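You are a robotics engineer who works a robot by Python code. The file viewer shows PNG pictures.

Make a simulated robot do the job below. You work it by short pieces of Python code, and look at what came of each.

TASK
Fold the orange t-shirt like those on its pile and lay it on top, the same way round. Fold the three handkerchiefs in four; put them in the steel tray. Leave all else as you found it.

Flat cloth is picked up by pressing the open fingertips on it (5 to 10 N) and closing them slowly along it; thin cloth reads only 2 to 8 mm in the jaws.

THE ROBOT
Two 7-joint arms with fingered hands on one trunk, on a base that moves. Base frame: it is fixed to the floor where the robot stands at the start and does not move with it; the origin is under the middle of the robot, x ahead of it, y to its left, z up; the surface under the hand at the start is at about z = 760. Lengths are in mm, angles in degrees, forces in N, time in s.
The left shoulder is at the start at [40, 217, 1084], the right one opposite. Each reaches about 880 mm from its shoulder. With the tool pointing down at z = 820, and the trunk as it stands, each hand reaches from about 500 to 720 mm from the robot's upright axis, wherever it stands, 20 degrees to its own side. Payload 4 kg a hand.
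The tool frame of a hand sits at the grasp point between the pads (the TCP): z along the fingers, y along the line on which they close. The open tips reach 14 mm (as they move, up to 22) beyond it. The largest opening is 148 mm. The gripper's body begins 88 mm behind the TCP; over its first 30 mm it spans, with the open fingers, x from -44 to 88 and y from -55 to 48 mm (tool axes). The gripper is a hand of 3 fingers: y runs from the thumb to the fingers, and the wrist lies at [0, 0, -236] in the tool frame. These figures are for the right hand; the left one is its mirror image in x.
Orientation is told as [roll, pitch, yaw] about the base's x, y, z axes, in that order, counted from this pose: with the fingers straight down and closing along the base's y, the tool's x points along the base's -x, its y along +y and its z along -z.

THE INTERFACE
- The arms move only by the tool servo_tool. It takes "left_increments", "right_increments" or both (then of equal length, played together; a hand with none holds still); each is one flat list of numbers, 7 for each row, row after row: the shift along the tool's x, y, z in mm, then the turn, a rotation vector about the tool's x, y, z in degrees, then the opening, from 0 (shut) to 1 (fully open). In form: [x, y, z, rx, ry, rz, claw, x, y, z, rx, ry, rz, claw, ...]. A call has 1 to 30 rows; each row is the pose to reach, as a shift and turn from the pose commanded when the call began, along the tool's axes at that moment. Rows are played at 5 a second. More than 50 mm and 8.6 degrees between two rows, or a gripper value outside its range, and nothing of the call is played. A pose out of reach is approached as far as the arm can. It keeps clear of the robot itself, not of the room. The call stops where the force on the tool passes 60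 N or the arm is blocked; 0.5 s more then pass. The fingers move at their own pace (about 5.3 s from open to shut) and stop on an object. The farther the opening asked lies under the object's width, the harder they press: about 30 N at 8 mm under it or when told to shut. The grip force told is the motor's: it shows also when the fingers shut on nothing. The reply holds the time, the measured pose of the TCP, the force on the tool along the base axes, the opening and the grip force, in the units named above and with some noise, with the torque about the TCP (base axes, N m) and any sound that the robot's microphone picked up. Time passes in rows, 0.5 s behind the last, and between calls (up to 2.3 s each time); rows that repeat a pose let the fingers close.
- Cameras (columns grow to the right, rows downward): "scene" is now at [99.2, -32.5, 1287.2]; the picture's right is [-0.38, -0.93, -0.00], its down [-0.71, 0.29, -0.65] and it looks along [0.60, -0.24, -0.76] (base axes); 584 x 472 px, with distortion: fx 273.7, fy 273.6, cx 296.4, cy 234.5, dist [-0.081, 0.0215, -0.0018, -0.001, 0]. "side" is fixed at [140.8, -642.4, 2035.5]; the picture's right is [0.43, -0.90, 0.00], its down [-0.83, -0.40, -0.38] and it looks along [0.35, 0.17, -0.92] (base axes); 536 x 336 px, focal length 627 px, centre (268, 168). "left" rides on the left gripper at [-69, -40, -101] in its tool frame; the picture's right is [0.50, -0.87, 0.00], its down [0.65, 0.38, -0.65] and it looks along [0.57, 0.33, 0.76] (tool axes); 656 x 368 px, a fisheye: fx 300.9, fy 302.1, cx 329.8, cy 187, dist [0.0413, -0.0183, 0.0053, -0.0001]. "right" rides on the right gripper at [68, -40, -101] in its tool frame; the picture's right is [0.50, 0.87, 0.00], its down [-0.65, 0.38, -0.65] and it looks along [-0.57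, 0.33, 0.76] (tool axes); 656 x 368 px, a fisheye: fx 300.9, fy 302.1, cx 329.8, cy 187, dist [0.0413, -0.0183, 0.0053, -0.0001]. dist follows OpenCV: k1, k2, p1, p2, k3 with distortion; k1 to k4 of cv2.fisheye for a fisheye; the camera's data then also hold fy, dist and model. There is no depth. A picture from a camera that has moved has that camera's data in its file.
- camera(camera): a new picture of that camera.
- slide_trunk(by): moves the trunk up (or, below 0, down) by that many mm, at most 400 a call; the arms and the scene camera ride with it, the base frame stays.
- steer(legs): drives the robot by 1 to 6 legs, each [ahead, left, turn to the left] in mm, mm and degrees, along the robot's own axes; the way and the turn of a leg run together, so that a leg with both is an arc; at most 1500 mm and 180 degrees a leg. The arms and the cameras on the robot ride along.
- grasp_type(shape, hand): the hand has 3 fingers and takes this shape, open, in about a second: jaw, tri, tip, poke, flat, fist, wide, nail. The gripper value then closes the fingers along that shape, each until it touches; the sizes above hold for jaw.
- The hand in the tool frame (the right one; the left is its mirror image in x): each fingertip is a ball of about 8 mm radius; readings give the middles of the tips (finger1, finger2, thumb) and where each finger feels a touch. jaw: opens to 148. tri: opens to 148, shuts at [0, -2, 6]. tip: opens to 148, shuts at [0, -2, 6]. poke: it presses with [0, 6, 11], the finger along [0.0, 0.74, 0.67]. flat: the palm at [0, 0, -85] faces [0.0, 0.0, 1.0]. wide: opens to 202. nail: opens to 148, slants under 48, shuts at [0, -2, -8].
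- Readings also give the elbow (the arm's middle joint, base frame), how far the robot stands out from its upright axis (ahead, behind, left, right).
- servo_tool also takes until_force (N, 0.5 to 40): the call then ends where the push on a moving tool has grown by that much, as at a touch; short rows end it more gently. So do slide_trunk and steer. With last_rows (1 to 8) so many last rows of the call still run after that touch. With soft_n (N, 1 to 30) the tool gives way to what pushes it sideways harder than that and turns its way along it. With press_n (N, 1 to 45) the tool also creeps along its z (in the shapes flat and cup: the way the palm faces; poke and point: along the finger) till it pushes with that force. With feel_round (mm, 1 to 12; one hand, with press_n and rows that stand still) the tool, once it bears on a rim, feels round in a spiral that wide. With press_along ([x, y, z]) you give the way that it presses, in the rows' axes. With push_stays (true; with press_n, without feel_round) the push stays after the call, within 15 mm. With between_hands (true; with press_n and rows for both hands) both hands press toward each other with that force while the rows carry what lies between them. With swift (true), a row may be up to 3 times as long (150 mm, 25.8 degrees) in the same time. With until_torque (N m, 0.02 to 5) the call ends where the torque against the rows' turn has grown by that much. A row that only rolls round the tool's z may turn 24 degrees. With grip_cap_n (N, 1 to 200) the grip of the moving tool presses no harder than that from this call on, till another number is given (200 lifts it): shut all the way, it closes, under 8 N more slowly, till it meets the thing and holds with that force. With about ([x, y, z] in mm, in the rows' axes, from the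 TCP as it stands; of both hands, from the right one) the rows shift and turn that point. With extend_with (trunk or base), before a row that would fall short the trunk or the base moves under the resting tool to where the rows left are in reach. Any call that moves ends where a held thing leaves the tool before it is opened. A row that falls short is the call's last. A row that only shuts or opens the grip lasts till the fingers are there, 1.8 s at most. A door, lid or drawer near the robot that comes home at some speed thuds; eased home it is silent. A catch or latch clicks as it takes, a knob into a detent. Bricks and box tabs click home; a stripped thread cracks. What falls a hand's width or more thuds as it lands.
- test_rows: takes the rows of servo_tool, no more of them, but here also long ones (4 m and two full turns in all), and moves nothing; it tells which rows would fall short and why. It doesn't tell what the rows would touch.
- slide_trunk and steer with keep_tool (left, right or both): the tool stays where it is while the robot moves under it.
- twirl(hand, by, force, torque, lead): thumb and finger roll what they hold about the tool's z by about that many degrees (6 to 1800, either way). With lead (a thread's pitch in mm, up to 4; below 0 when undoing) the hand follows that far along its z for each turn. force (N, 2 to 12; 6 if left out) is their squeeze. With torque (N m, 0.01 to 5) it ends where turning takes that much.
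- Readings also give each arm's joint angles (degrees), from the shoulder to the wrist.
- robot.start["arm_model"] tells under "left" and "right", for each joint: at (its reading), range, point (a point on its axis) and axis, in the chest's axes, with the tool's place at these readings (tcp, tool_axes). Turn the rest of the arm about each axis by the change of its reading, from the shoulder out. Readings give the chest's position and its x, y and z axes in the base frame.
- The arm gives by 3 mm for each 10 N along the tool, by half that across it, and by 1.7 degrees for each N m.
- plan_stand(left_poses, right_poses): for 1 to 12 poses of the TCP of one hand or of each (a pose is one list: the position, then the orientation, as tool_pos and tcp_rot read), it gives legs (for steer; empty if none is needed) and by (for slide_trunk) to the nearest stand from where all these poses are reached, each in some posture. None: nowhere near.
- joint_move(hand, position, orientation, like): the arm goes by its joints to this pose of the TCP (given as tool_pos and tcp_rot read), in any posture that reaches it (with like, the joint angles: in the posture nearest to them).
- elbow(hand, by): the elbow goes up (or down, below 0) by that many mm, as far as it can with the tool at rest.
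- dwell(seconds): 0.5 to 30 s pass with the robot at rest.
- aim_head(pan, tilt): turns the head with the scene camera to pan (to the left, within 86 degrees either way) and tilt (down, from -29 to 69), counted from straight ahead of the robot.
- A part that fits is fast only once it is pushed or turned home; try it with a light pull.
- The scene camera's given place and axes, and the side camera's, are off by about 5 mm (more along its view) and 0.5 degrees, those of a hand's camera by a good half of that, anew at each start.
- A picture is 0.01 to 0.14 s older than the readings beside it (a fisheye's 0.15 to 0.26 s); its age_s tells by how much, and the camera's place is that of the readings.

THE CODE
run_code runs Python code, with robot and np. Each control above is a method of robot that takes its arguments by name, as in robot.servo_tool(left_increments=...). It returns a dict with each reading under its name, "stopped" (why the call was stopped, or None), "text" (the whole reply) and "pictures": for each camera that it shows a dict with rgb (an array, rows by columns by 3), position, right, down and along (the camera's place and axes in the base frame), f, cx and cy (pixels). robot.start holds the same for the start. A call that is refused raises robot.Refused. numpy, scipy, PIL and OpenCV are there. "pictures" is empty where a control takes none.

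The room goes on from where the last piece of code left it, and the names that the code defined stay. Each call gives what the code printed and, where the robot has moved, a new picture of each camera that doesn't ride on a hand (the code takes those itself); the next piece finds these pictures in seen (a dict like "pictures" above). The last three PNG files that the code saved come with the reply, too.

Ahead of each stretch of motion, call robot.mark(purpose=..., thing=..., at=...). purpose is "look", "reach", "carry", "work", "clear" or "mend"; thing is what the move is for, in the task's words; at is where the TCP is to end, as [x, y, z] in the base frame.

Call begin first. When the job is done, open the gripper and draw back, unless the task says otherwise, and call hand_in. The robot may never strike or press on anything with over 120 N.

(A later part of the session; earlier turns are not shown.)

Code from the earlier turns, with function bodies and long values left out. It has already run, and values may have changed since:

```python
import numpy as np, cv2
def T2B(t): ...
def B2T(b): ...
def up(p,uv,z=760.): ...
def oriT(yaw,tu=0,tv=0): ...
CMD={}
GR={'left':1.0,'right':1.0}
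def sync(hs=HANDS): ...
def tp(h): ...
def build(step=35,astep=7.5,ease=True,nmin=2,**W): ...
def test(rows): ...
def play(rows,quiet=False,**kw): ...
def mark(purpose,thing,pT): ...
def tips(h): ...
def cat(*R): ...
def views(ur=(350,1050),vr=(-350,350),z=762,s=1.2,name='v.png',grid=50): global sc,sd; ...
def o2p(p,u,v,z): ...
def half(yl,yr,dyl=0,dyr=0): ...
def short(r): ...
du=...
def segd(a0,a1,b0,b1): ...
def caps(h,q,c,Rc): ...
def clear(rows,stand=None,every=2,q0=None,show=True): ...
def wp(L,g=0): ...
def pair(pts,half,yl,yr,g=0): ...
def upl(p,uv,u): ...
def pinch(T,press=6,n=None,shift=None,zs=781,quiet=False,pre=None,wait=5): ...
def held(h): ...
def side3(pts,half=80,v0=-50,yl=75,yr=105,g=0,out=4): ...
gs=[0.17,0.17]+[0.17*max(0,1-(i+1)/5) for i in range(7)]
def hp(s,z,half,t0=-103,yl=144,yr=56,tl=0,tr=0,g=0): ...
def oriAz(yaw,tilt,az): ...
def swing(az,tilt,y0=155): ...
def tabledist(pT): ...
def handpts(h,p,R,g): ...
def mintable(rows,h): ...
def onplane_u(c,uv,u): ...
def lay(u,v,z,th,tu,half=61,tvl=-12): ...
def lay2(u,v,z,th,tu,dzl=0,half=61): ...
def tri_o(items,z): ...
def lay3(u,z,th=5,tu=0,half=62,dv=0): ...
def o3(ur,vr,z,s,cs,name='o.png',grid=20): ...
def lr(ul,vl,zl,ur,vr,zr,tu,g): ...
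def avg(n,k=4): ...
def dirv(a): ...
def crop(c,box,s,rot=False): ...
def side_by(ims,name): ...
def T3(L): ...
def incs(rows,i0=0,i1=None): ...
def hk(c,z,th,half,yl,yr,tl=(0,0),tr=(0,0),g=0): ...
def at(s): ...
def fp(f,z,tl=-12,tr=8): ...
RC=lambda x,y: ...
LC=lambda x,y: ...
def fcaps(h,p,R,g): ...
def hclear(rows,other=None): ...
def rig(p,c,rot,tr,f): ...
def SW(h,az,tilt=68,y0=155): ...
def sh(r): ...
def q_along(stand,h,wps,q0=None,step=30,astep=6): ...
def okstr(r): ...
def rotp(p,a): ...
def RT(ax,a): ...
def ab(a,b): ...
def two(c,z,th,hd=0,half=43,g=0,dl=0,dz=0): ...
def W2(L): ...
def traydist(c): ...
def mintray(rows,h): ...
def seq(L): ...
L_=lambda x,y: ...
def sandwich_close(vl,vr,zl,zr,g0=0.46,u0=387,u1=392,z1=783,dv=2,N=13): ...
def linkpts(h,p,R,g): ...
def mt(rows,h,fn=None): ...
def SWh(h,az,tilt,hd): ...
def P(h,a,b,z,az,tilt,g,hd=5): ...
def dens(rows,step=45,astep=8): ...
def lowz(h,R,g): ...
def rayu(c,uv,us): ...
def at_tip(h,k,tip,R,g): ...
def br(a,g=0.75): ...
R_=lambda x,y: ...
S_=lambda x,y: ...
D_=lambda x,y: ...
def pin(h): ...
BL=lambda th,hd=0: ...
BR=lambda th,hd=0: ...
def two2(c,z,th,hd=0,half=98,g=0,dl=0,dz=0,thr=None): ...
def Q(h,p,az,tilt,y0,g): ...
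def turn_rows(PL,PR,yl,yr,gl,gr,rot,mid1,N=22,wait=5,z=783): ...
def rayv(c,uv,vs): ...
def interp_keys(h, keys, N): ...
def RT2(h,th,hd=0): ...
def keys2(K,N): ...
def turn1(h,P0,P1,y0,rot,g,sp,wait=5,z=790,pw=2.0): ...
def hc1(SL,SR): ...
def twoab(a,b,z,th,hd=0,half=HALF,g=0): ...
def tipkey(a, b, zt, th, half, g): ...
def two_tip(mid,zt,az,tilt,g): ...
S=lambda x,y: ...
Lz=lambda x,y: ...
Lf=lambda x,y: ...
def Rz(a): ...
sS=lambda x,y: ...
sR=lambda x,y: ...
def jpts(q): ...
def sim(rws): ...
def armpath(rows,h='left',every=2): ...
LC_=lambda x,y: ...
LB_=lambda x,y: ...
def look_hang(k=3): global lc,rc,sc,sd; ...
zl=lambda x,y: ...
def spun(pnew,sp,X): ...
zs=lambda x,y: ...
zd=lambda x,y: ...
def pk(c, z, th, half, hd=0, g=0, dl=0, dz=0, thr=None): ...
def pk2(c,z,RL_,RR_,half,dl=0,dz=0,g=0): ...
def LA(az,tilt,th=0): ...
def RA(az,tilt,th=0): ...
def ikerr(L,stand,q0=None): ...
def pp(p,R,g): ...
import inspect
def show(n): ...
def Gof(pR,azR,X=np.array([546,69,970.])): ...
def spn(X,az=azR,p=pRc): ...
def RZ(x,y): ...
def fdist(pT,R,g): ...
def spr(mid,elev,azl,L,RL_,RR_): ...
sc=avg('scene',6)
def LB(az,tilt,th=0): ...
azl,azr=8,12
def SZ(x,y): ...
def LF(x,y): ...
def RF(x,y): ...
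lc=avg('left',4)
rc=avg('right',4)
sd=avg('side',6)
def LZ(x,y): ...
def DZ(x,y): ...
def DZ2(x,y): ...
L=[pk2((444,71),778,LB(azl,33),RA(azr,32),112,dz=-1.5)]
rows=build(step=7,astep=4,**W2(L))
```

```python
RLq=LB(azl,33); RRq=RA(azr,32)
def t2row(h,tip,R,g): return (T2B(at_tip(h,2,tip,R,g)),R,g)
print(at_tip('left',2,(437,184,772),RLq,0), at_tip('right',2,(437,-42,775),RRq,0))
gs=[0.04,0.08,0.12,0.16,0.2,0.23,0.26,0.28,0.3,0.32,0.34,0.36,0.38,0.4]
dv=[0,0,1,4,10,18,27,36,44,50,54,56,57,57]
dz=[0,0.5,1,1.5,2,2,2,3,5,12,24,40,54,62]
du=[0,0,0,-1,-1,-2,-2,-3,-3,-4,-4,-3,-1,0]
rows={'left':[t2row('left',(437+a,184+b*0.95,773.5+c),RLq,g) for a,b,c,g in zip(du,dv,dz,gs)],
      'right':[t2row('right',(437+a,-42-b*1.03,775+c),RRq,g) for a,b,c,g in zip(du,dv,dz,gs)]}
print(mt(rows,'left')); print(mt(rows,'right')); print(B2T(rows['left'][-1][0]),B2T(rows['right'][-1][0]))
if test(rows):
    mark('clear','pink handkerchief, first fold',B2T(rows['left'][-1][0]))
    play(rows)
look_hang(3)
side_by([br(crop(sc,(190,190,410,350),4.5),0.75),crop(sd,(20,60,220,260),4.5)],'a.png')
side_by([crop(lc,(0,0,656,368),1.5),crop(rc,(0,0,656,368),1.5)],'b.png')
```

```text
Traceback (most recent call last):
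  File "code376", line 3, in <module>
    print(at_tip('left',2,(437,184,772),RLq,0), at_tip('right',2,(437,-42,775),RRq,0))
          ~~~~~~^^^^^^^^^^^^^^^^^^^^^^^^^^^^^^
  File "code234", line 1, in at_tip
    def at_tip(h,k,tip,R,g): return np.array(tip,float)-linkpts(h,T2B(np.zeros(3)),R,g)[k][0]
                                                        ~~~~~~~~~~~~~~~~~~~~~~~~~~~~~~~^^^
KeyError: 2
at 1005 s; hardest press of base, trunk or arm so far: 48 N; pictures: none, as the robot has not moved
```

```python
def t2row(h,tip,R,g): return (T2B(at_tip(h,'t2',tip,R,g)),R,g)
a1=at_tip('left','t2',(437,184,772),RLq,0); a2=at_tip('right','t2',(437,-42,775),RRq,0); print(a1,a2,B2T(CMD['left'][0]),B2T(CMD['right'][0]))
assert np.linalg.norm(a1-B2T(CMD['left'][0]))<4 and np.linalg.norm(a2-B2T(CMD['right'][0]))<4
gs=[0.04,0.08,0.12,0.16,0.2,0.23,0.26,0.28,0.3,0.32,0.34,0.36,0.38,0.4]
dv=[0,0,1,4,10,18,27,36,44,50,54,56,57,57]
dz=[0,0.5,1,1.5,2,2,2,3,5,12,24,40,54,62]
du=[0,0,0,-1,-1,-2,-2,-3,-3,-4,-4,-3,-1,0]
rows={'left':[t2row('left',(437+a,184+b*0.95,773.5+c),RLq,g) for a,b,c,g in zip(du,dv,dz,gs)],
      'right':[t2row('right',(437+a,-42-b*1.03,775+c),RRq,g) for a,b,c,g in zip(du,dv,dz,gs)]}
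mt(rows,'left'); print(mt(rows,'left')); print(mt(rows,'right')); print(B2T(rows['left'][-1][0]),B2T(rows['right'][-1][0]))
if test(rows):
    mark('clear','pink handkerchief, first fold',B2T(rows['left'][-1][0]))
    play(rows)
look_hang(3)
side_by([br(crop(sc,(190,190,410,350),4.5),0.75),crop(sd,(20,60,220,260),4.5)],'a.png')
side_by([crop(lc,(0,0,656,368),1.5),crop(rc,(0,0,656,368),1.5)],'b.png')
```

```text
[440.40787728 183.52095147 781.38903983] [440.52592702 -41.25043719 784.32754942] [440.76396813 183.45479462 781.53202341] [440.88996446 -41.66105846 784.58828858]
t2:4 t2:4 t2:4 t2:5 t2:6 t2:6 t2:6 t2:6 t2:8 t2:16 t2:28 t2:44 t2:58 t2:66
t2:5 t2:6 t2:6 t2:6 t2:7 t2:7 t2:7 t2:8 t2:10 t2:17 t2:29 t2:45 t2:59 t2:67
[464.99034116 234.21573181 861.01000059] [465.07898849 -94.74113849 862.01281456]
test 14 rows: every row is in reach
  | left joints allow a turn about the tool's z of: [200.0, -210.0]
  | right joints allow a turn about the tool's z of: [200.0, -200.0]
  | hardest press of base, trunk or arm so far: 48 N
L T [465.3 233.6 861.2] yaw 17.8 zT [ 0.54 -0.08 -0.84] F [ 0.6 -0.6  1.3] w 58.6 gf 0.1 q [115, 41, -128, 123, -140, 64, 9]
R T [465.5 -95.  861.2] yaw 165.8 zT [ 0.52  0.11 -0.85] F [ 0.  -3.4 -3.1] w 58.2 gf 0.1 q [100, 40, -106, 122, -144, 81, -5]
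t 1008.0 stand [ -70.3   39.7    0.2 1077.6]
at 1008 s; hardest press of base, trunk or arm so far: 48 N; pictures: scene, side, a.png, b.png
```

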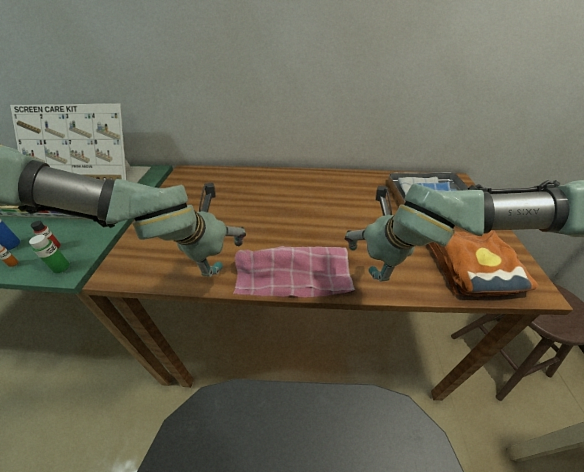

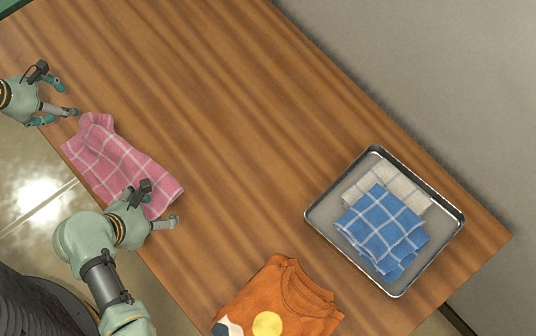

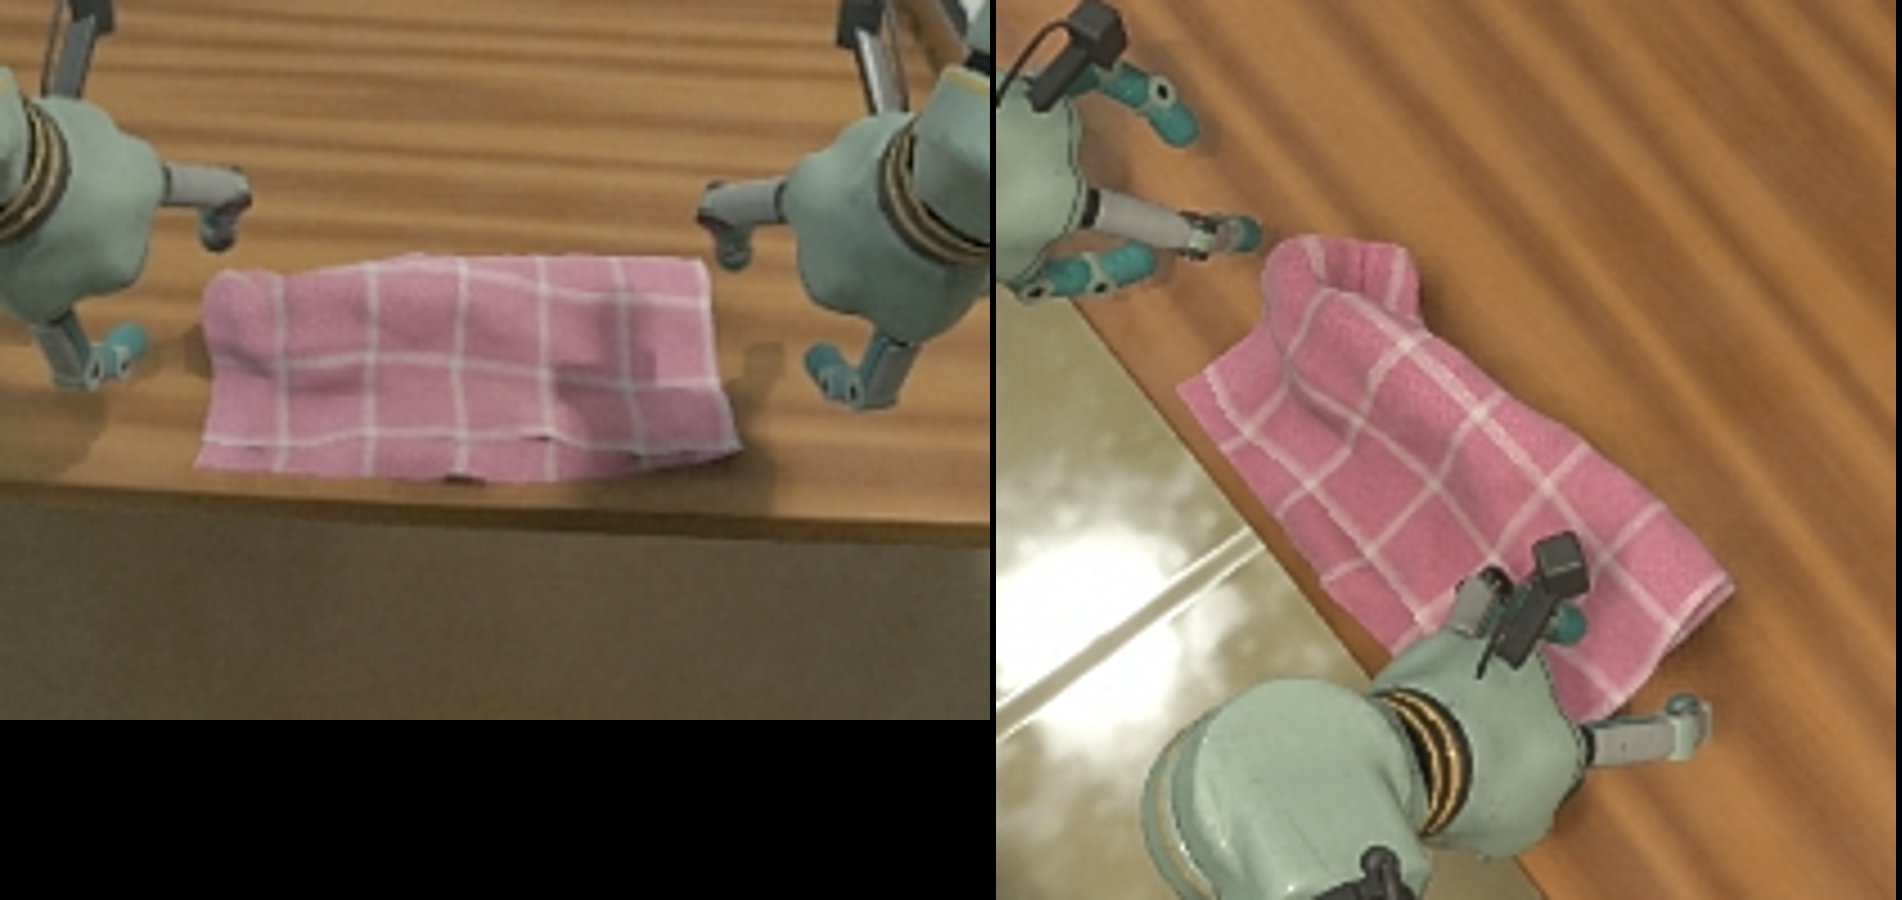

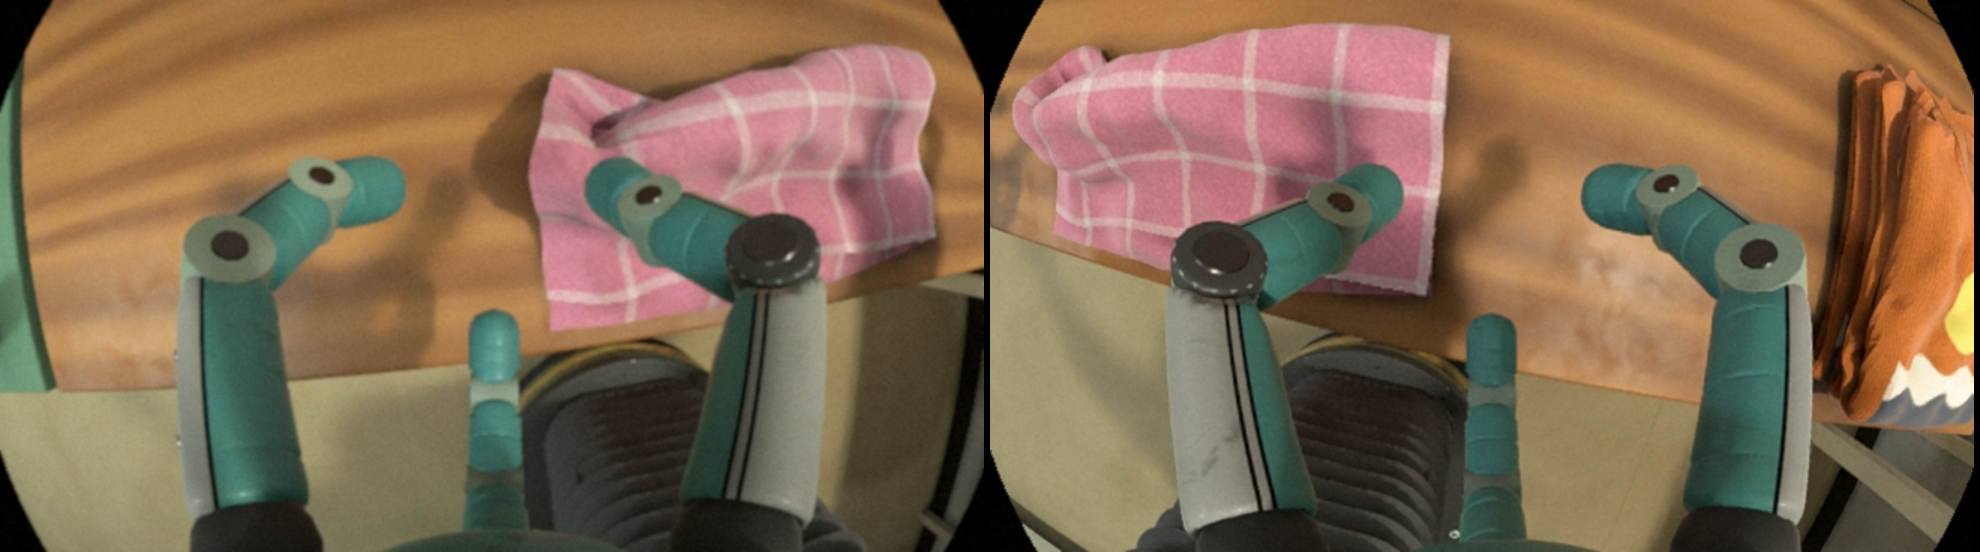

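```python
def SZ(x,y): return (190+x/4.5-0.5,190+y/4.5-0.5)
def DZ(x,y): return (20+(x-996)/4.5-0.5,60+y/4.5-0.5)
for nm,it in dict(botL=[(sc,SZ(196,466)),(sd,DZ(1175,387)),(lc,LF(551,330))],
                  topL=[(sc,SZ(205,440)),(sd,DZ(1205,372)),(lc,LF(548,298))],
                  topR=[(sc,SZ(742,450)),(rc,RF(1430,294))],
                  FC=[(sd,DZ(1408,247)),(lc,LF(555,69))],
                  E2=[(sd,DZ(1312,237)),(lc,LF(541,131))],
                  X12=[(sd,DZ(1325,290)),(sc,SZ(278,278))],
                  X11=[(sd,DZ(1288,365)),(sc,SZ(282,365))],
                  X22=[(sd,DZ(1408,342)),(sc,SZ(372,268))],
                  X21=[(sd,DZ(1360,415)),(sc,SZ(372,357))],
                  X32=[(sd,DZ(1482,412)),(sc,SZ(465,267))],
                  X31=[(sd,DZ(1437,482)),(sc,SZ(460,365))],
                  X42=[(sd,DZ(1547,487)),(sc,SZ(543,285))],
                  X52=[(sd,DZ(1605,557)),(sc,SZ(622,296))],
                  H2=[(sd,DZ(1312,483)),(sc,SZ(370,433))],
                  H3=[(sd,DZ(1372,553)),(sc,SZ(462,435))],
                  FR=[(sd,DZ(1732,585)),(rc,RF(1449,36))]).items():
    print(nm,T3(it))
o3((390,600),(-110,250),765,3,[sc,sd])
```

```text
botL (array([414., 215., 760.]), [3.9, 1.4, 3.6])
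topL (array([431., 214., 759.]), [3.9, 1.0, 3.1])
topR (array([434., -70., 766.]), [2.5, 2.5])
FC (array([546., 194., 776.]), [1.1, 1.1])
E2 (array([509., 209., 810.]), [0.8, 0.8])
X12 (array([499., 182., 813.]), [2.1, 2.1])
X11 (array([464., 178., 782.]), [1.6, 1.6])
X22 (array([513., 133., 810.]), [1.1, 1.1])
X21 (array([475., 131., 781.]), [0.0, 0.0])
X32 (array([519.,  82., 808.]), [1.7, 1.7])
X31 (array([484.,  84., 767.]), [0.2, 0.2])
X42 (array([521.,  38., 793.]), [2.3, 2.3])
X52 (array([521.,  -7., 787.]), [2.0, 2.0])
H2 (array([438., 129., 761.]), [1.1, 1.1])
H3 (array([439.,  79., 761.]), [1.4, 1.4])
FR (array([558., -57., 780.]), [0.1, 0.1])
at 1008 s; hardest press of base, trunk or arm so far: 48 N; pictures: none, as the robot has not moved
```

```python
import linecache
ks=sorted([k for k in linecache.cache if k.startswith('code')],key=lambda s:int(s[4:]))
print(len(ks),ks[:3],ks[-3:])
for n in ['sandwich_close','turn_rows','turn1','two','twoab','tipkey','two_tip','interp_keys','keys2','RT2','play']:
    print(n,globals()[n].__code__.co_filename)
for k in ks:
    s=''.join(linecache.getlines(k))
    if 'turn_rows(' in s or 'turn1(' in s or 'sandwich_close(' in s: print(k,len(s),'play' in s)
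```

```text
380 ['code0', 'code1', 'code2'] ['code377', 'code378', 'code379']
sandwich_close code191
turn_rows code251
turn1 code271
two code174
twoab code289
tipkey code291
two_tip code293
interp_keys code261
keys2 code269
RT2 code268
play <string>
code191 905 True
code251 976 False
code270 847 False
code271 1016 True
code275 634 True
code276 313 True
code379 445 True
at 1008 s; hardest press of base, trunk or arm so far: 48 N; pictures: none, as the robot has not moved
```

```python
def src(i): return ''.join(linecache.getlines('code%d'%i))
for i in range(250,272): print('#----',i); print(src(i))
```

```text
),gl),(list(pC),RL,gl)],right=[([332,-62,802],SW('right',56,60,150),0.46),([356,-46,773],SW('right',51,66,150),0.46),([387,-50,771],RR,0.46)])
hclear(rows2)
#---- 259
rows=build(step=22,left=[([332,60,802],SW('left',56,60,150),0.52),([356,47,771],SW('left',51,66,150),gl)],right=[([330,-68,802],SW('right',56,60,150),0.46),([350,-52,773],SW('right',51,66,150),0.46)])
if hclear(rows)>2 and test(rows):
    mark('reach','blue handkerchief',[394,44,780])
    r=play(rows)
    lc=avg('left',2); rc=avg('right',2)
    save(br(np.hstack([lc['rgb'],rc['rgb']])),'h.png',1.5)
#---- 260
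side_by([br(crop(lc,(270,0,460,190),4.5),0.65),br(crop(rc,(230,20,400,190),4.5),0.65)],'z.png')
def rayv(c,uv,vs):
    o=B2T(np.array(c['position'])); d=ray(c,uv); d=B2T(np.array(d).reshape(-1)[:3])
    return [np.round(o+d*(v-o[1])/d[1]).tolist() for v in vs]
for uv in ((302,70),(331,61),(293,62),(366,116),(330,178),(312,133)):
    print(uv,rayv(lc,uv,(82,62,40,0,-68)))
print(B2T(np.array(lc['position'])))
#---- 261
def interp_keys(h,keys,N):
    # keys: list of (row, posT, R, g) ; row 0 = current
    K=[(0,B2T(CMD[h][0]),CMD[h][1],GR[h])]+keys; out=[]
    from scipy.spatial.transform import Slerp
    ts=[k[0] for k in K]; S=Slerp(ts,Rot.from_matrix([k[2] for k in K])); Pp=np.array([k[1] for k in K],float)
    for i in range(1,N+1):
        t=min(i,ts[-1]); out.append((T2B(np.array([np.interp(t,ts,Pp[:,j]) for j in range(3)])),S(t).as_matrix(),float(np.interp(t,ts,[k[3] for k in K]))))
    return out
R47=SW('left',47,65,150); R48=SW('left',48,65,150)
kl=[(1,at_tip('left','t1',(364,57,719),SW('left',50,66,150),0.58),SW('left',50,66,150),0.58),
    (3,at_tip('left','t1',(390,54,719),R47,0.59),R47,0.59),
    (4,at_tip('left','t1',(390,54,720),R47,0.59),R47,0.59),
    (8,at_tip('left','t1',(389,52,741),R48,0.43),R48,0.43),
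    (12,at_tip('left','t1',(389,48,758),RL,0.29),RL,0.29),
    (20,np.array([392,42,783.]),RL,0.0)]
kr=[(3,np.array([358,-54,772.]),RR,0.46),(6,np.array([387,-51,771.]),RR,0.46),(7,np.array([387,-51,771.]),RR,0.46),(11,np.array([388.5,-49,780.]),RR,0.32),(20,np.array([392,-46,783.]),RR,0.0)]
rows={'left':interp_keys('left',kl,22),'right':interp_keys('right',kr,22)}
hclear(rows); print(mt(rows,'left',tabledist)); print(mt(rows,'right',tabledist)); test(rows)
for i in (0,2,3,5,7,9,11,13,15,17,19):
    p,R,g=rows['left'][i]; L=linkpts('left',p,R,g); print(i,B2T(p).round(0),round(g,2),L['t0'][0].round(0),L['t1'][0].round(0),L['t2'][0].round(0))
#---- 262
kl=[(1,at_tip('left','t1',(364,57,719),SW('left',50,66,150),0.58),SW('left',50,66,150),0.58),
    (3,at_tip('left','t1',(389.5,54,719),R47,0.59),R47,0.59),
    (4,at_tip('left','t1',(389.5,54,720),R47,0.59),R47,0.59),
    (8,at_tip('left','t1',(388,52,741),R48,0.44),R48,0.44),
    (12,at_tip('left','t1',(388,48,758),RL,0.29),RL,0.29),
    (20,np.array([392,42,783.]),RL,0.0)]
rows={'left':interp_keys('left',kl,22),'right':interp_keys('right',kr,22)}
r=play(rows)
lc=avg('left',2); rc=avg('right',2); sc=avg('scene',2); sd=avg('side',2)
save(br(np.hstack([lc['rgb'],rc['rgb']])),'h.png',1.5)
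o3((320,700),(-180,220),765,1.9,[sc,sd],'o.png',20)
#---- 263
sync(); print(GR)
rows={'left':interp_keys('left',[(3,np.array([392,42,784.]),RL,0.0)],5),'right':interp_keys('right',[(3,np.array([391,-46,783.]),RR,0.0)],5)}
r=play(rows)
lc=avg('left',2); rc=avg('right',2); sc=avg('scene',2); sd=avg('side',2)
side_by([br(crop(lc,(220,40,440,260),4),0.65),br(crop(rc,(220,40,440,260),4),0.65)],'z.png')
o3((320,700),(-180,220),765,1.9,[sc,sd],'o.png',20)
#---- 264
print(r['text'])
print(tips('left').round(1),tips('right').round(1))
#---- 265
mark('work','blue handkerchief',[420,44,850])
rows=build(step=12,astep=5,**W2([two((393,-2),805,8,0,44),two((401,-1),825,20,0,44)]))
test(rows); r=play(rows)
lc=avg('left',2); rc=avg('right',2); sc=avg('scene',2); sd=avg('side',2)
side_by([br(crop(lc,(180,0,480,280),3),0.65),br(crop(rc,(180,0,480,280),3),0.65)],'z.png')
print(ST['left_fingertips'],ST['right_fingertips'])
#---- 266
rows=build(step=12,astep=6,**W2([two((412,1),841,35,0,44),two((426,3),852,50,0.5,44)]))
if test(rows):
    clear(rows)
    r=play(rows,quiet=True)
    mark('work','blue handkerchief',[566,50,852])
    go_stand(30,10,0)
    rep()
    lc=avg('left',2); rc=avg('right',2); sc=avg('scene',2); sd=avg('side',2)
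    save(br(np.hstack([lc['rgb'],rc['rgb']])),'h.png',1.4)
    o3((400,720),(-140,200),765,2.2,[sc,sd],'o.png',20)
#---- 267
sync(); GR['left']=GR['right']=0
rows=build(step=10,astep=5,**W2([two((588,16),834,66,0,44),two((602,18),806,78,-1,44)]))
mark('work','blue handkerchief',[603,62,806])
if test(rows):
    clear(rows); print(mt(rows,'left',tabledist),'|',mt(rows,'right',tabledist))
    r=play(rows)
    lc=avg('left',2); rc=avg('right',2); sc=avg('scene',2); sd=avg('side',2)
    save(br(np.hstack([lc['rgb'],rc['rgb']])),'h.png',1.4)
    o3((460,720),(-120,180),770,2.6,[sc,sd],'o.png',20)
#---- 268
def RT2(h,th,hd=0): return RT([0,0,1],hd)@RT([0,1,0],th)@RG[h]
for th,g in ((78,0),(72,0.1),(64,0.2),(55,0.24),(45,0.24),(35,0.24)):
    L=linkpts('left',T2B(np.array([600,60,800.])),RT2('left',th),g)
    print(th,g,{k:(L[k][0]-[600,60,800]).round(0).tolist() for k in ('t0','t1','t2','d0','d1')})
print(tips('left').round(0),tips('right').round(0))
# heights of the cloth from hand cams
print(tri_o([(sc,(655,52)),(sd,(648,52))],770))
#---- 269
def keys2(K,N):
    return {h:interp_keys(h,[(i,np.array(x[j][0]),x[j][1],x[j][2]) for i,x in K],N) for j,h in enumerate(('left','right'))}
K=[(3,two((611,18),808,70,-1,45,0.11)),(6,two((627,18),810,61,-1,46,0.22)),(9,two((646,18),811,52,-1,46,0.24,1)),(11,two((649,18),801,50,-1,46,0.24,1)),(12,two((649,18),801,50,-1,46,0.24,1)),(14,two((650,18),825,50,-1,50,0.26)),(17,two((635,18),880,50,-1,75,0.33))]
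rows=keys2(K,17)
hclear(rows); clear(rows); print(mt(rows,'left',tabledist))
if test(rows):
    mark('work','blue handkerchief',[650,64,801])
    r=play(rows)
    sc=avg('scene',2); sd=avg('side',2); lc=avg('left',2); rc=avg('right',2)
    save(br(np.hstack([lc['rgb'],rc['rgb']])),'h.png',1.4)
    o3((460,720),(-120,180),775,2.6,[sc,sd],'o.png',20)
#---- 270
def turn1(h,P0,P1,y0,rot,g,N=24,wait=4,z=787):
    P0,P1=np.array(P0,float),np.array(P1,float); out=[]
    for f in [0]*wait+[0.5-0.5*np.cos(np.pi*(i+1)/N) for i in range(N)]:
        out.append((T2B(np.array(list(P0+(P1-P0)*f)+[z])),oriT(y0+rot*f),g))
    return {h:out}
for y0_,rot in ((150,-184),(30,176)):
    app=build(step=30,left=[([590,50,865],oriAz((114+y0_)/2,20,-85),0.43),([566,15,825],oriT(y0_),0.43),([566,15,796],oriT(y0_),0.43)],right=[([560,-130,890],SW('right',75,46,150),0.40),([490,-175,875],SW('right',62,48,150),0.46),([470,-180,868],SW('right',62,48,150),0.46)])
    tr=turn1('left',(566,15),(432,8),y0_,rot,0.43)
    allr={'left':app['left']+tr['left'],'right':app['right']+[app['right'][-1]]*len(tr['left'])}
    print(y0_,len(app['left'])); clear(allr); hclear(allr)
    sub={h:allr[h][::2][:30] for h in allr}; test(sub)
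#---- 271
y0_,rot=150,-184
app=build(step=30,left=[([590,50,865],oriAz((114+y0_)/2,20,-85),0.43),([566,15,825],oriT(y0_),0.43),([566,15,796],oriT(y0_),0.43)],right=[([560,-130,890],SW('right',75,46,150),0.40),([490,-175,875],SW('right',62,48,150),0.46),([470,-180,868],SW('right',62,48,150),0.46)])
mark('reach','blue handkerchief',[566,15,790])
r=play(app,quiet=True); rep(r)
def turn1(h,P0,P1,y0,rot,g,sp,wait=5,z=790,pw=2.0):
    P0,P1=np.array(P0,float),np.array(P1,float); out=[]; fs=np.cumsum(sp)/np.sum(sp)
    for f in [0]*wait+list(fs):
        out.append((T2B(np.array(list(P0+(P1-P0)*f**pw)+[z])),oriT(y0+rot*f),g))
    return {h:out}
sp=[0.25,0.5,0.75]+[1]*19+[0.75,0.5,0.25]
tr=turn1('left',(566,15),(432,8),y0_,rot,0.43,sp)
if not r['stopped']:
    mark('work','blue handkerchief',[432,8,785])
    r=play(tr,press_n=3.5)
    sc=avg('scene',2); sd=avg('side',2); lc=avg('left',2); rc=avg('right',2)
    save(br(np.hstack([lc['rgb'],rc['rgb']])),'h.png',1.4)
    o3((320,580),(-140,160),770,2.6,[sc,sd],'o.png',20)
at 1008 s; hardest press of base, trunk or arm so far: 48 N; pictures: none, as the robot has not moved
```

```python
sync(); GR['left']=GR['right']=0.4
def FN(h,F,N,z):
    F,N=np.array(F,float),np.array(N,float); d=F-N; s=np.linalg.norm(d); r=s/np.sqrt(3); a=np.degrees(np.arctan2(d[1],d[0]))
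    n=np.array([-d[1],d[0]])/s*(1 if h=='left' else -1)
    c=(F+N)/2+n*r/2
    return ([c[0],c[1],z],oriT((60 if h=='left' else 120)+a),(r-8)/74)
FL,NL,FR_,NR=(532,166),(449,172),(541,-8),(450,-12)
for h,F,N in (('left',FL,NL),('right',FR_,NR)):
    p,R,g=FN(h,F,N,781); L=linkpts(h,T2B(np.array(p)),R,g); print(h,np.round(p),round(g,2),{k:L[k][0].round().tolist() for k in ('t0','t1','t2','cam')})
app=build(step=20,astep=7,left=[FN('left',FL,NL,836),FN('left',FL,NL,786)],right=[FN('right',FR_,NR,836),FN('right',FR_,NR,786)])
print(len(app['left'])); hclear(app); clear(app); test(app)
for i in range(len(app['left'])):
    L=linkpts('left',*app['left'][i]); print(i,[L[k][0].round().tolist() for k in ('t0','t1','t2')],round(app['left'][i][2],2))
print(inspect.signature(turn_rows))
```

```text
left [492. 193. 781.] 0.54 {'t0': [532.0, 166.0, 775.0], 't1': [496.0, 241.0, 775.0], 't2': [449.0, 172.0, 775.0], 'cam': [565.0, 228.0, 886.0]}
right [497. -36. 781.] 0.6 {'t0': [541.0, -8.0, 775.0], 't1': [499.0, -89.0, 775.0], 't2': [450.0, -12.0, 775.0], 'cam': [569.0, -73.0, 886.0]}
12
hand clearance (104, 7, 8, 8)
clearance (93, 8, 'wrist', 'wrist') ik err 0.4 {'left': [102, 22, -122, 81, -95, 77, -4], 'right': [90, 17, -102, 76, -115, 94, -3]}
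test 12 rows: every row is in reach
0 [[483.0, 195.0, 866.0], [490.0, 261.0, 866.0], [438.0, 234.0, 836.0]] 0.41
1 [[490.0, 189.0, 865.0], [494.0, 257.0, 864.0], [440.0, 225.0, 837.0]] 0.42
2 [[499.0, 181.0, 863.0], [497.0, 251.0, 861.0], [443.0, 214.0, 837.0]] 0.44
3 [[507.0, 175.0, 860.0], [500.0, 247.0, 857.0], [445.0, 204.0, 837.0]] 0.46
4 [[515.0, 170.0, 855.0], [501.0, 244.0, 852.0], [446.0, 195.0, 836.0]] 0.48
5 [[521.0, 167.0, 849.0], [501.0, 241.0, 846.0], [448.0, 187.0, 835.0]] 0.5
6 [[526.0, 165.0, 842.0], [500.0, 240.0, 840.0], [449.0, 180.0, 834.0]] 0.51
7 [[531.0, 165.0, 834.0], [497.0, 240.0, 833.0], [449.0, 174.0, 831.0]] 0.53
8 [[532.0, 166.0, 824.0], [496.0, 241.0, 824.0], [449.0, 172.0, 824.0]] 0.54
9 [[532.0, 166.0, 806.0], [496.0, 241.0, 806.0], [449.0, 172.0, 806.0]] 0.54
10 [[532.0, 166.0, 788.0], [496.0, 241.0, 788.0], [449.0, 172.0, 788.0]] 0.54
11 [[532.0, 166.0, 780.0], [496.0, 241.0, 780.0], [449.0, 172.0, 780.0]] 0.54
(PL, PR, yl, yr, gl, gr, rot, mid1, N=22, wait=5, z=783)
at 1008 s; hardest press of base, trunk or arm so far: 48 N; pictures: scene, side
```

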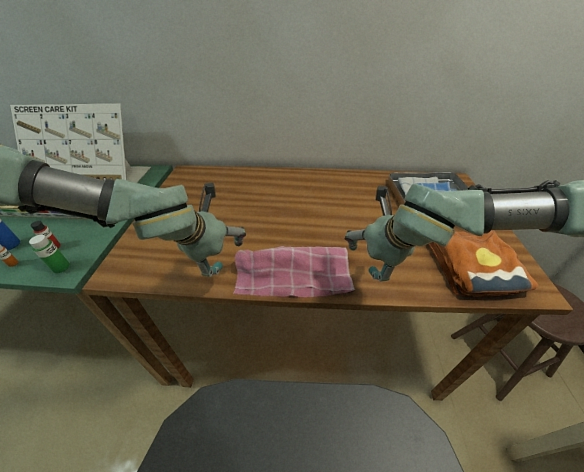

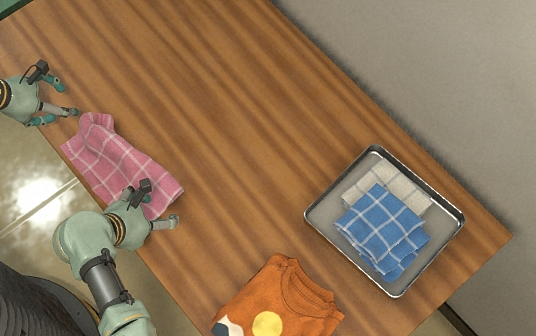

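```python
mark('reach','pink handkerchief',FN('left',FL,NL,780)[0])
r=play(app,quiet=True)
def lerp(a,b,f): return np.array(a,float)*(1-f)+np.array(b,float)*f
FL1,NL1,FR1,NR1=(534,173),(431,173),(543,-10),(438,-12)
fs=[0]*4+[0.12,0.3,0.5,0.7,0.88,1,1]
def tr_(x): return (T2B(np.array(x[0])),x[1],x[2])
rows={'left':[tr_(FN('left',lerp(FL,FL1,f),lerp(NL,NL1,f),780)) for f in fs],'right':[tr_(FN('right',lerp(FR_,FR1,f),lerp(NR,NR1,f),780)) for f in fs]}
if not r['stopped']:
    mark('work','pink handkerchief, smooth the fold',B2T(rows['left'][-1][0]))
    r=play(rows,press_n=3.0)
look_hang(3)
side_by([br(crop(sc,(190,190,410,350),4.5),0.75),crop(sd,(20,60,220,260),4.5)],'a.png')
side_by([crop(lc,(0,0,656,368),1.5),crop(rc,(0,0,656,368),1.5)],'b.png')
print(tips('left').round(),tips('right').round())
```

```text
| left_touch: [[-54.2, 30.1, 15.3], -, -]
  | left joints allow a turn about the tool's z of: [170.0, -170.0]
  | right joints allow a turn about the tool's z of: [190.0, -170.0]
  | hardest press of base, trunk or arm so far: 48 N
L T [481.8 203.2 775.7] yaw 59.7 zT [-0. -0. -1.] F [ 0.1 -0.7  2.1] w 104.6 gf 0.1 q [100, 25, -121, 85, -99, 77, 2]
R T [490.8 -40.7 775.4] yaw 121.3 zT [-0.  0. -1.] F [-0.7  0.9  5. ] w 100.3 gf 5.5 q [89, 19, -101, 78, -117, 94, 0]
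t 1013.7 stand [ -70.3   39.7    0.2 1077.6]
[[483. 262. 770.]
 [428. 172. 770.]
 [533. 174. 770.]] [[493. -92. 769.]
 [440. -12. 770.]
 [537. -13. 769.]]
at 1014 s; hardest press of base, trunk or arm so far: 48 N; pictures: scene, side, a.png, b.png
```

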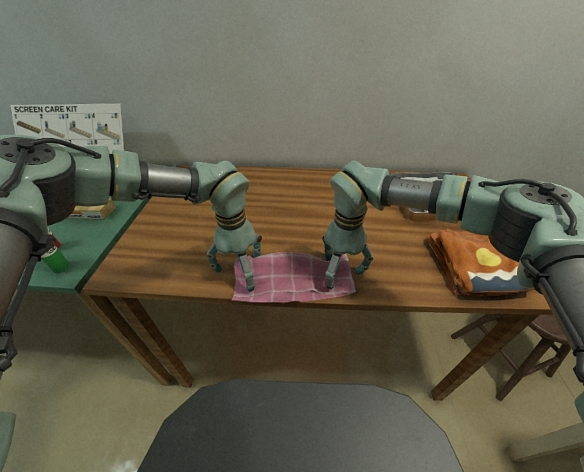

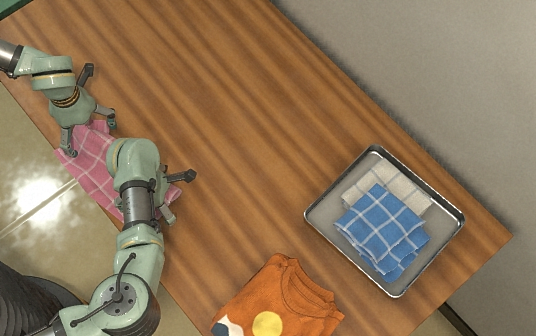

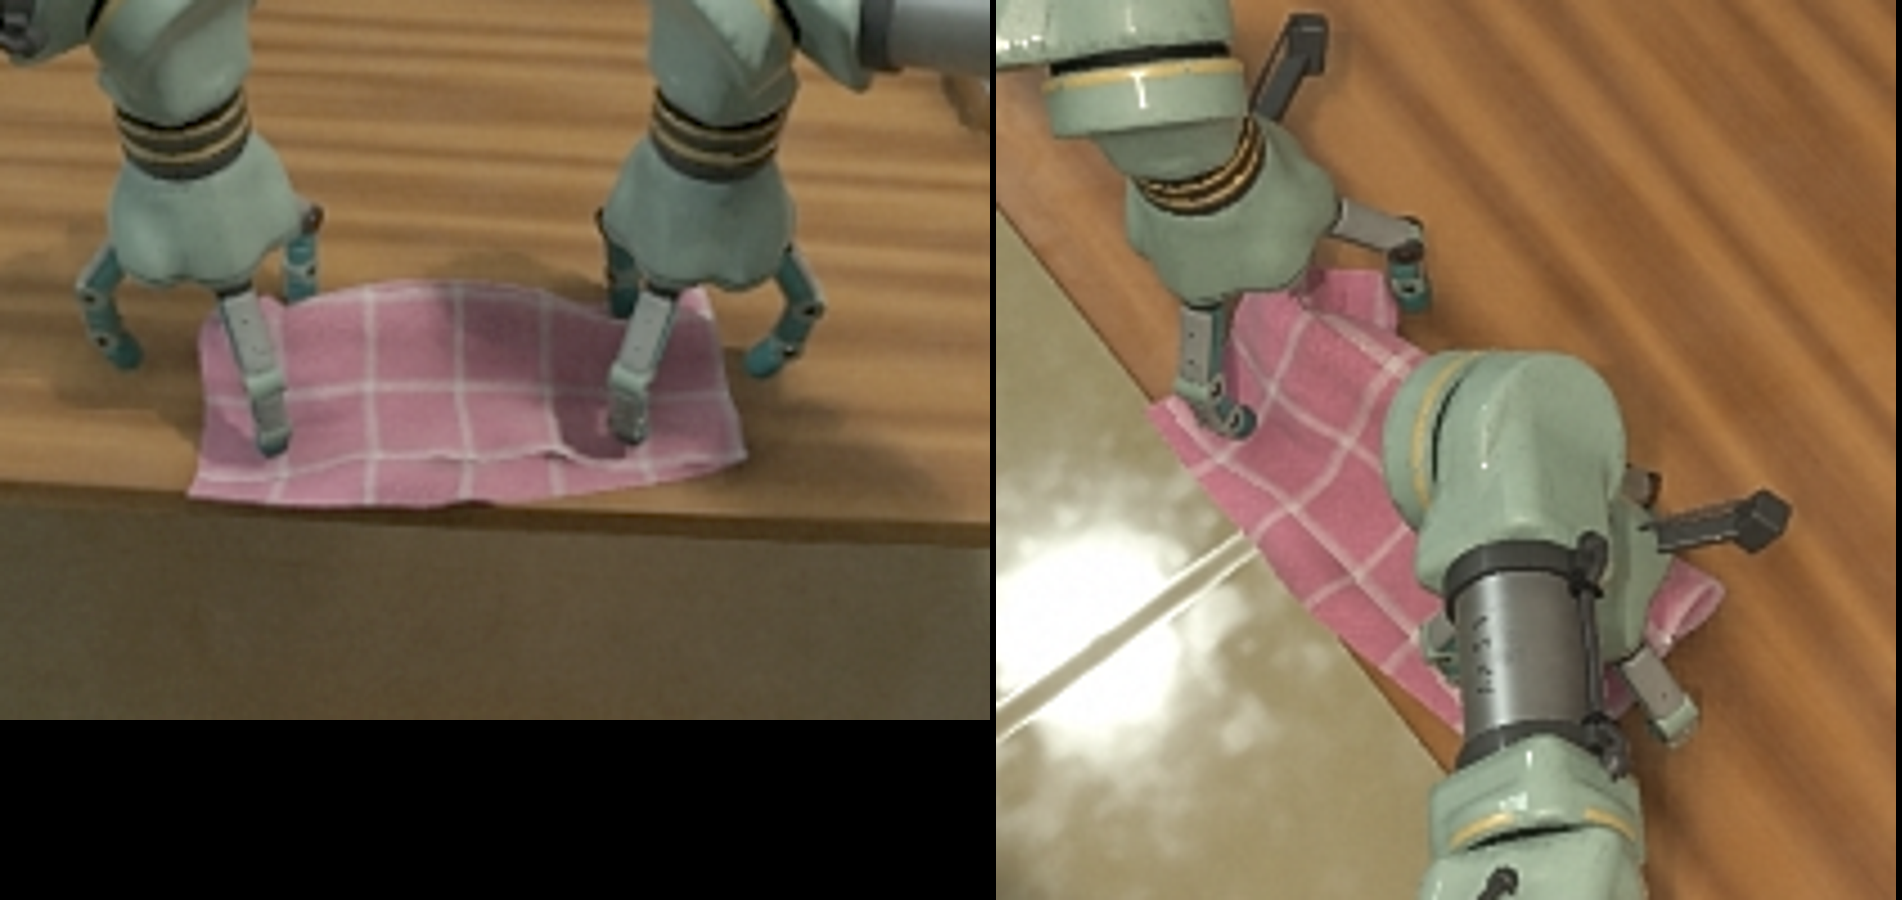

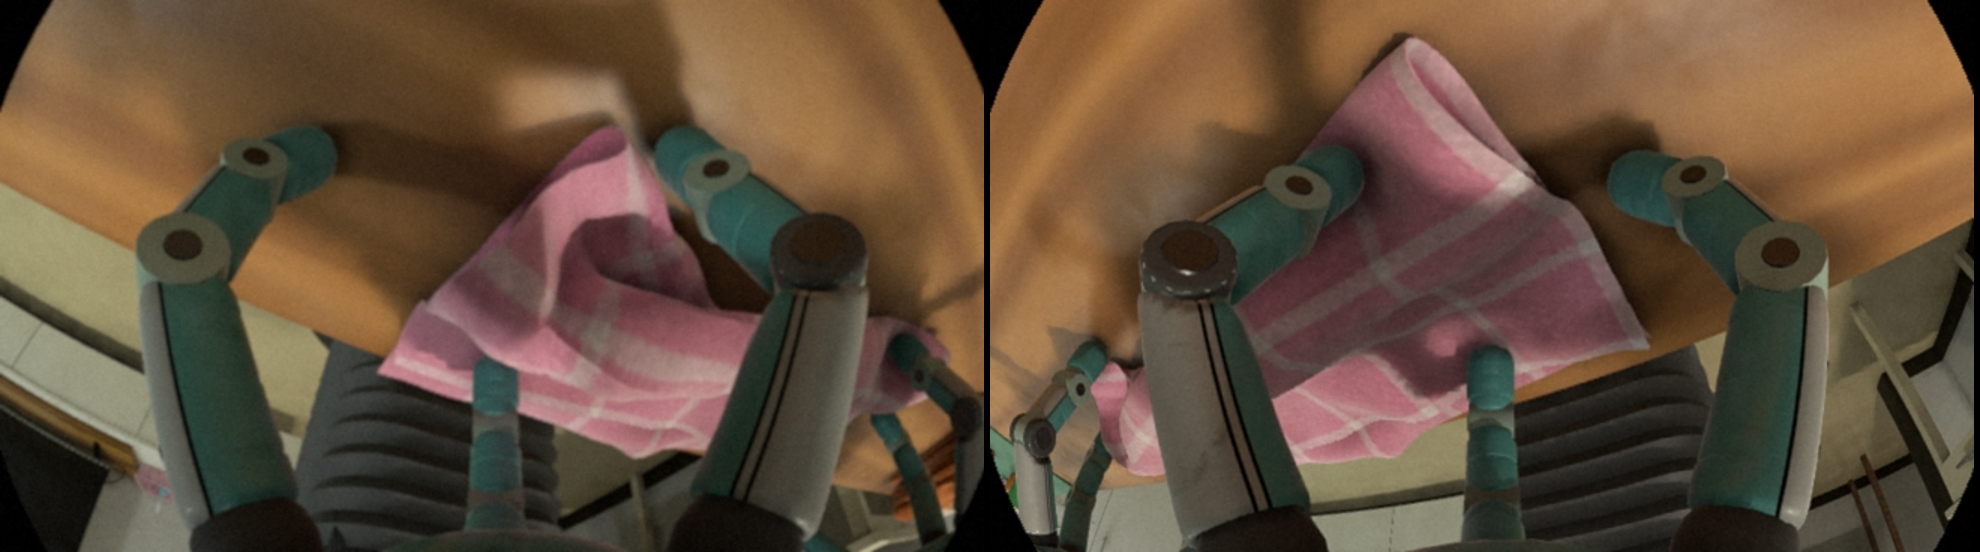

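```python
sync(); GR['left']=0.70; GR['right']=0.69
print(B2T(CMD['left'][0]),B2T(CMD['right'][0]))
def NT(N,F,tilt=60):
    # left hand pointing to -v, finger t2 at N, finger t1 at F (3D)
    N,F=np.array(N,float),np.array(F,float); d=F-N; s=np.linalg.norm(d); g=(s/np.sqrt(3)-8)/74
    R0=SW('left',90,tilt,90); L=linkpts('left',T2B(np.zeros(3)),R0,g); d0=L['t1'][0]-L['t2'][0]; d0/=np.linalg.norm(d0)
    ax=np.cross(d0,d/s); an=np.degrees(np.arcsin(np.linalg.norm(ax)))
    R=(RT(ax/np.linalg.norm(ax),an) if an>1e-3 else np.eye(3))@R0
    return (list(at_tip('left','t2',N,R,g)),R,g)
A0=NT((425,252,790),(475,252,788)); A1=NT((425,168,778),(475,168,775)); A2=NT((425,168,770),(528,168,773))
for A in (A0,A1,A2):
    L=linkpts('left',T2B(np.array(A[0])),A[1],A[2]); print(np.round(A[0]),round(A[2],2),{k:(L[k][0].round().tolist(),round(tabledist(L[k][0])-L[k][1])) for k in ('t0','t1','t2','d1','k1','k2','cam','body')})
p0=tp('left')
app=build(step=20,astep=7,left=[(p0+[0,3,30],oriT(58),0.66),([462,232,838],oriAz(30,28,-90),0.48),A0])
print(len(app['left'])); print(mt(app,'left',tabledist)); armpath(app); hclear(app)
allr=build(step=25,astep=8,left=[(p0+[0,3,30],oriT(58),0.66),([462,232,838],oriAz(30,28,-90),0.48),A0,A1,A2]); test(allr); hclear(allr); armpath(allr,every=4)
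for i in range(len(app['left'])):
    L=linkpts('left',*app['left'][i]); print(i,[L[k][0].round().tolist() for k in ('t0','t1','t2')],round(app['left'][i][2],2))
```

```text
[481.84840981 203.20287884 775.7       ] [490.84484708 -40.69430056 775.4       ]
[451. 250. 804.] 0.28 {'t0': ([451.0, 230.0, 827.0], 59), 't1': ([475.0, 252.0, 788.0], 20), 't2': ([425.0, 252.0, 790.0], 22), 'd1': ([485.0, 272.0, 793.0], 23), 'k1': ([498.0, 303.0, 802.0], 31), 'k2': ([403.0, 303.0, 806.0], 35), 'cam': ([524.0, 320.0, 890.0], 108), 'body': ([453.0, 341.0, 857.0], 42)}
[451. 166. 792.] 0.28 {'t0': ([452.0, 146.0, 814.0], 46), 't1': ([475.0, 168.0, 775.0], 7), 't2': ([425.0, 168.0, 778.0], 10), 'd1': ([485.0, 188.0, 779.0], 9), 'k1': ([498.0, 219.0, 789.0], 18), 'k2': ([404.0, 219.0, 794.0], 23), 'cam': ([526.0, 236.0, 876.0], 94), 'body': ([454.0, 257.0, 844.0], 29)}
[476. 158. 800.] 0.7 {'t0': ([474.0, 123.0, 849.0], 81), 't1': ([528.0, 168.0, 773.0], 5), 't2': ([425.0, 168.0, 770.0], 2), 'd1': ([535.0, 187.0, 780.0], 10), 'k1': ([540.0, 217.0, 793.0], 22), 'k2': ([412.0, 217.0, 789.0], 18), 'cam': ([543.0, 229.0, 890.0], 108), 'body': ([474.0, 249.0, 853.0], 38)}
16
t1:9 t1:25 t1:34 t1:38 t1:42 t1:45 t1:47 t1:47 t1:47 t1:45 t1:43 t1:39 t1:34 t1:28 t1:23 t1:20
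elbow/wrist [([307, 393, 1127], [482, 204, 1019], np.float64(0.2)), ([299, 406, 1142], [479, 217, 1046], np.float64(0.0)), ([277, 450, 1135], [469, 262, 1056], np.float64(0.0)), ([255, 486, 1120], [462, 309, 1056], np.float64(0.0)), ([236, 510, 1098], [459, 352, 1042], np.float64(0.0)), ([216, 532, 1069], [451, 391, 1014], np.float64(0.1)), ([203, 540, 1038], [449, 425, 975], np.float64(0.1)), ([200, 537, 1008], [454, 450, 932], np.float64(0.0)), ([200, 535, 1002], [455, 454, 922], np.float64(0.0))]
[  72.   53.  -89.   76.  -54.   74. -111.]
hand clearance (122, 0, 8, 8)
test 27 rows: every row is in reach
hand clearance (109, 26, 0, 6)
elbow/wrist [([306, 393, 1129], [482, 205, 1021], np.float64(0.2)), ([268, 466, 1130], [465, 282, 1058], np.float64(0.1)), ([220, 528, 1075], [452, 383, 1019], np.float64(0.1)), ([200, 535, 1002], [455, 454, 922], np.float64(0.1)), ([227, 505, 989], [458, 369, 910], np.float64(0.1)), ([229, 502, 988], [460, 364, 911], np.float64(0.0)), ([235, 497, 989], [469, 362, 916], np.float64(0.1)), ([237, 495, 990], [472, 362, 918], np.float64(0.0))]
[  72.   44.  -89.   79.  -55.   60. -102.]
0 [[533.0, 174.0, 777.0], [483.0, 263.0, 777.0], [430.0, 175.0, 778.0]] 0.69
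1 [[531.0, 175.0, 793.0], [483.0, 263.0, 793.0], [431.0, 177.0, 793.0]] 0.67
2 [[528.0, 176.0, 806.0], [486.0, 263.0, 802.0], [431.0, 183.0, 805.0]] 0.65
3 [[521.0, 177.0, 817.0], [488.0, 263.0, 806.0], [430.0, 191.0, 814.0]] 0.62
4 [[513.0, 180.0, 828.0], [488.0, 264.0, 810.0], [427.0, 200.0, 821.0]] 0.59
5 [[505.0, 184.0, 837.0], [487.0, 264.0, 813.0], [424.0, 209.0, 827.0]] 0.56
6 [[496.0, 189.0, 844.0], [486.0, 264.0, 815.0], [421.0, 218.0, 831.0]] 0.53
7 [[488.0, 193.0, 849.0], [484.0, 263.0, 815.0], [419.0, 225.0, 833.0]] 0.5
8 [[481.0, 198.0, 852.0], [484.0, 262.0, 815.0], [419.0, 231.0, 832.0]] 0.47
9 [[475.0, 203.0, 853.0], [483.0, 260.0, 813.0], [419.0, 236.0, 828.0]] 0.44
10 [[470.0, 209.0, 852.0], [482.0, 258.0, 811.0], [420.0, 241.0, 824.0]] 0.41
11 [[464.0, 214.0, 849.0], [480.0, 257.0, 807.0], [420.0, 244.0, 818.0]] 0.38
12 [[460.0, 219.0, 844.0], [479.0, 255.0, 802.0], [422.0, 247.0, 810.0]] 0.35
13 [[455.0, 225.0, 837.0], [477.0, 254.0, 796.0], [423.0, 250.0, 801.0]] 0.32
14 [[453.0, 229.0, 830.0], [476.0, 252.0, 791.0], [424.0, 251.0, 794.0]] 0.29
15 [[451.0, 230.0, 827.0], [475.0, 252.0, 788.0], [425.0, 252.0, 790.0]] 0.28
at 1014 s; hardest press of base, trunk or arm so far: 48 N; pictures: scene, side
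```

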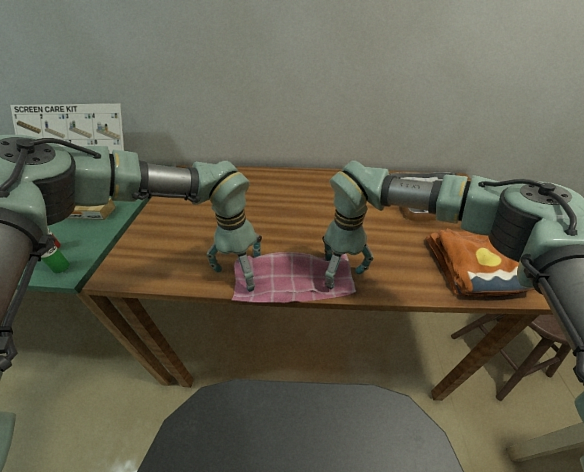

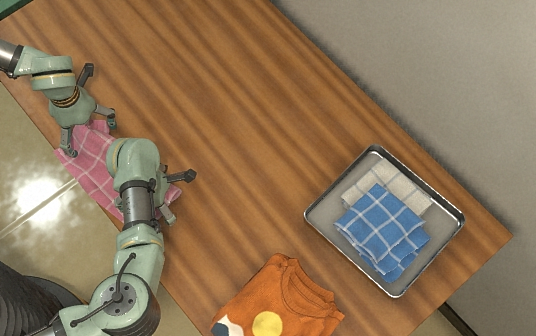

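```python
mark('mend','pink handkerchief, ruck in the fold',A0[0])
r=play(app)
look_hang(3)
side_by([br(crop(sc,(190,210,410,350),4.5),0.75),crop(sd,(20,80,180,240),5)],'a.png')
side_by([br(crop(lc,(0,0,656,368),2.5),0.8)],'b.png')
print(tips('left').round())
```

```text
| right_touch: [[42.3, 19.2, 15.7], -, -]
  | left joints allow a turn about the tool's z of: [60.0, -310.0]
  | hardest press of base, trunk or arm so far: 48 N
L T [450.8 250.4 803.4] yaw 3.6 zT [-0.02 -0.87 -0.5 ] F [ 0.2 -0.2 -2.5] w 42.5 gf 0.1 q [71, 54, -88, 77, -55, 74, -111]
R T [490.7 -40.2 775.3] yaw 121.3 zT [-0.  0. -1.] F [-0.2  0.   3.2] w 78.2 gf 0.4 q [89, 19, -101, 78, -117, 94, 0]
t 1017.9 stand [ -70.3   39.7    0.2 1077.6]
[[475. 252. 787.]
 [425. 252. 789.]
 [452. 232. 826.]]
at 1018 s; hardest press of base, trunk or arm so far: 48 N; pictures: scene, side, a.png, b.png
```

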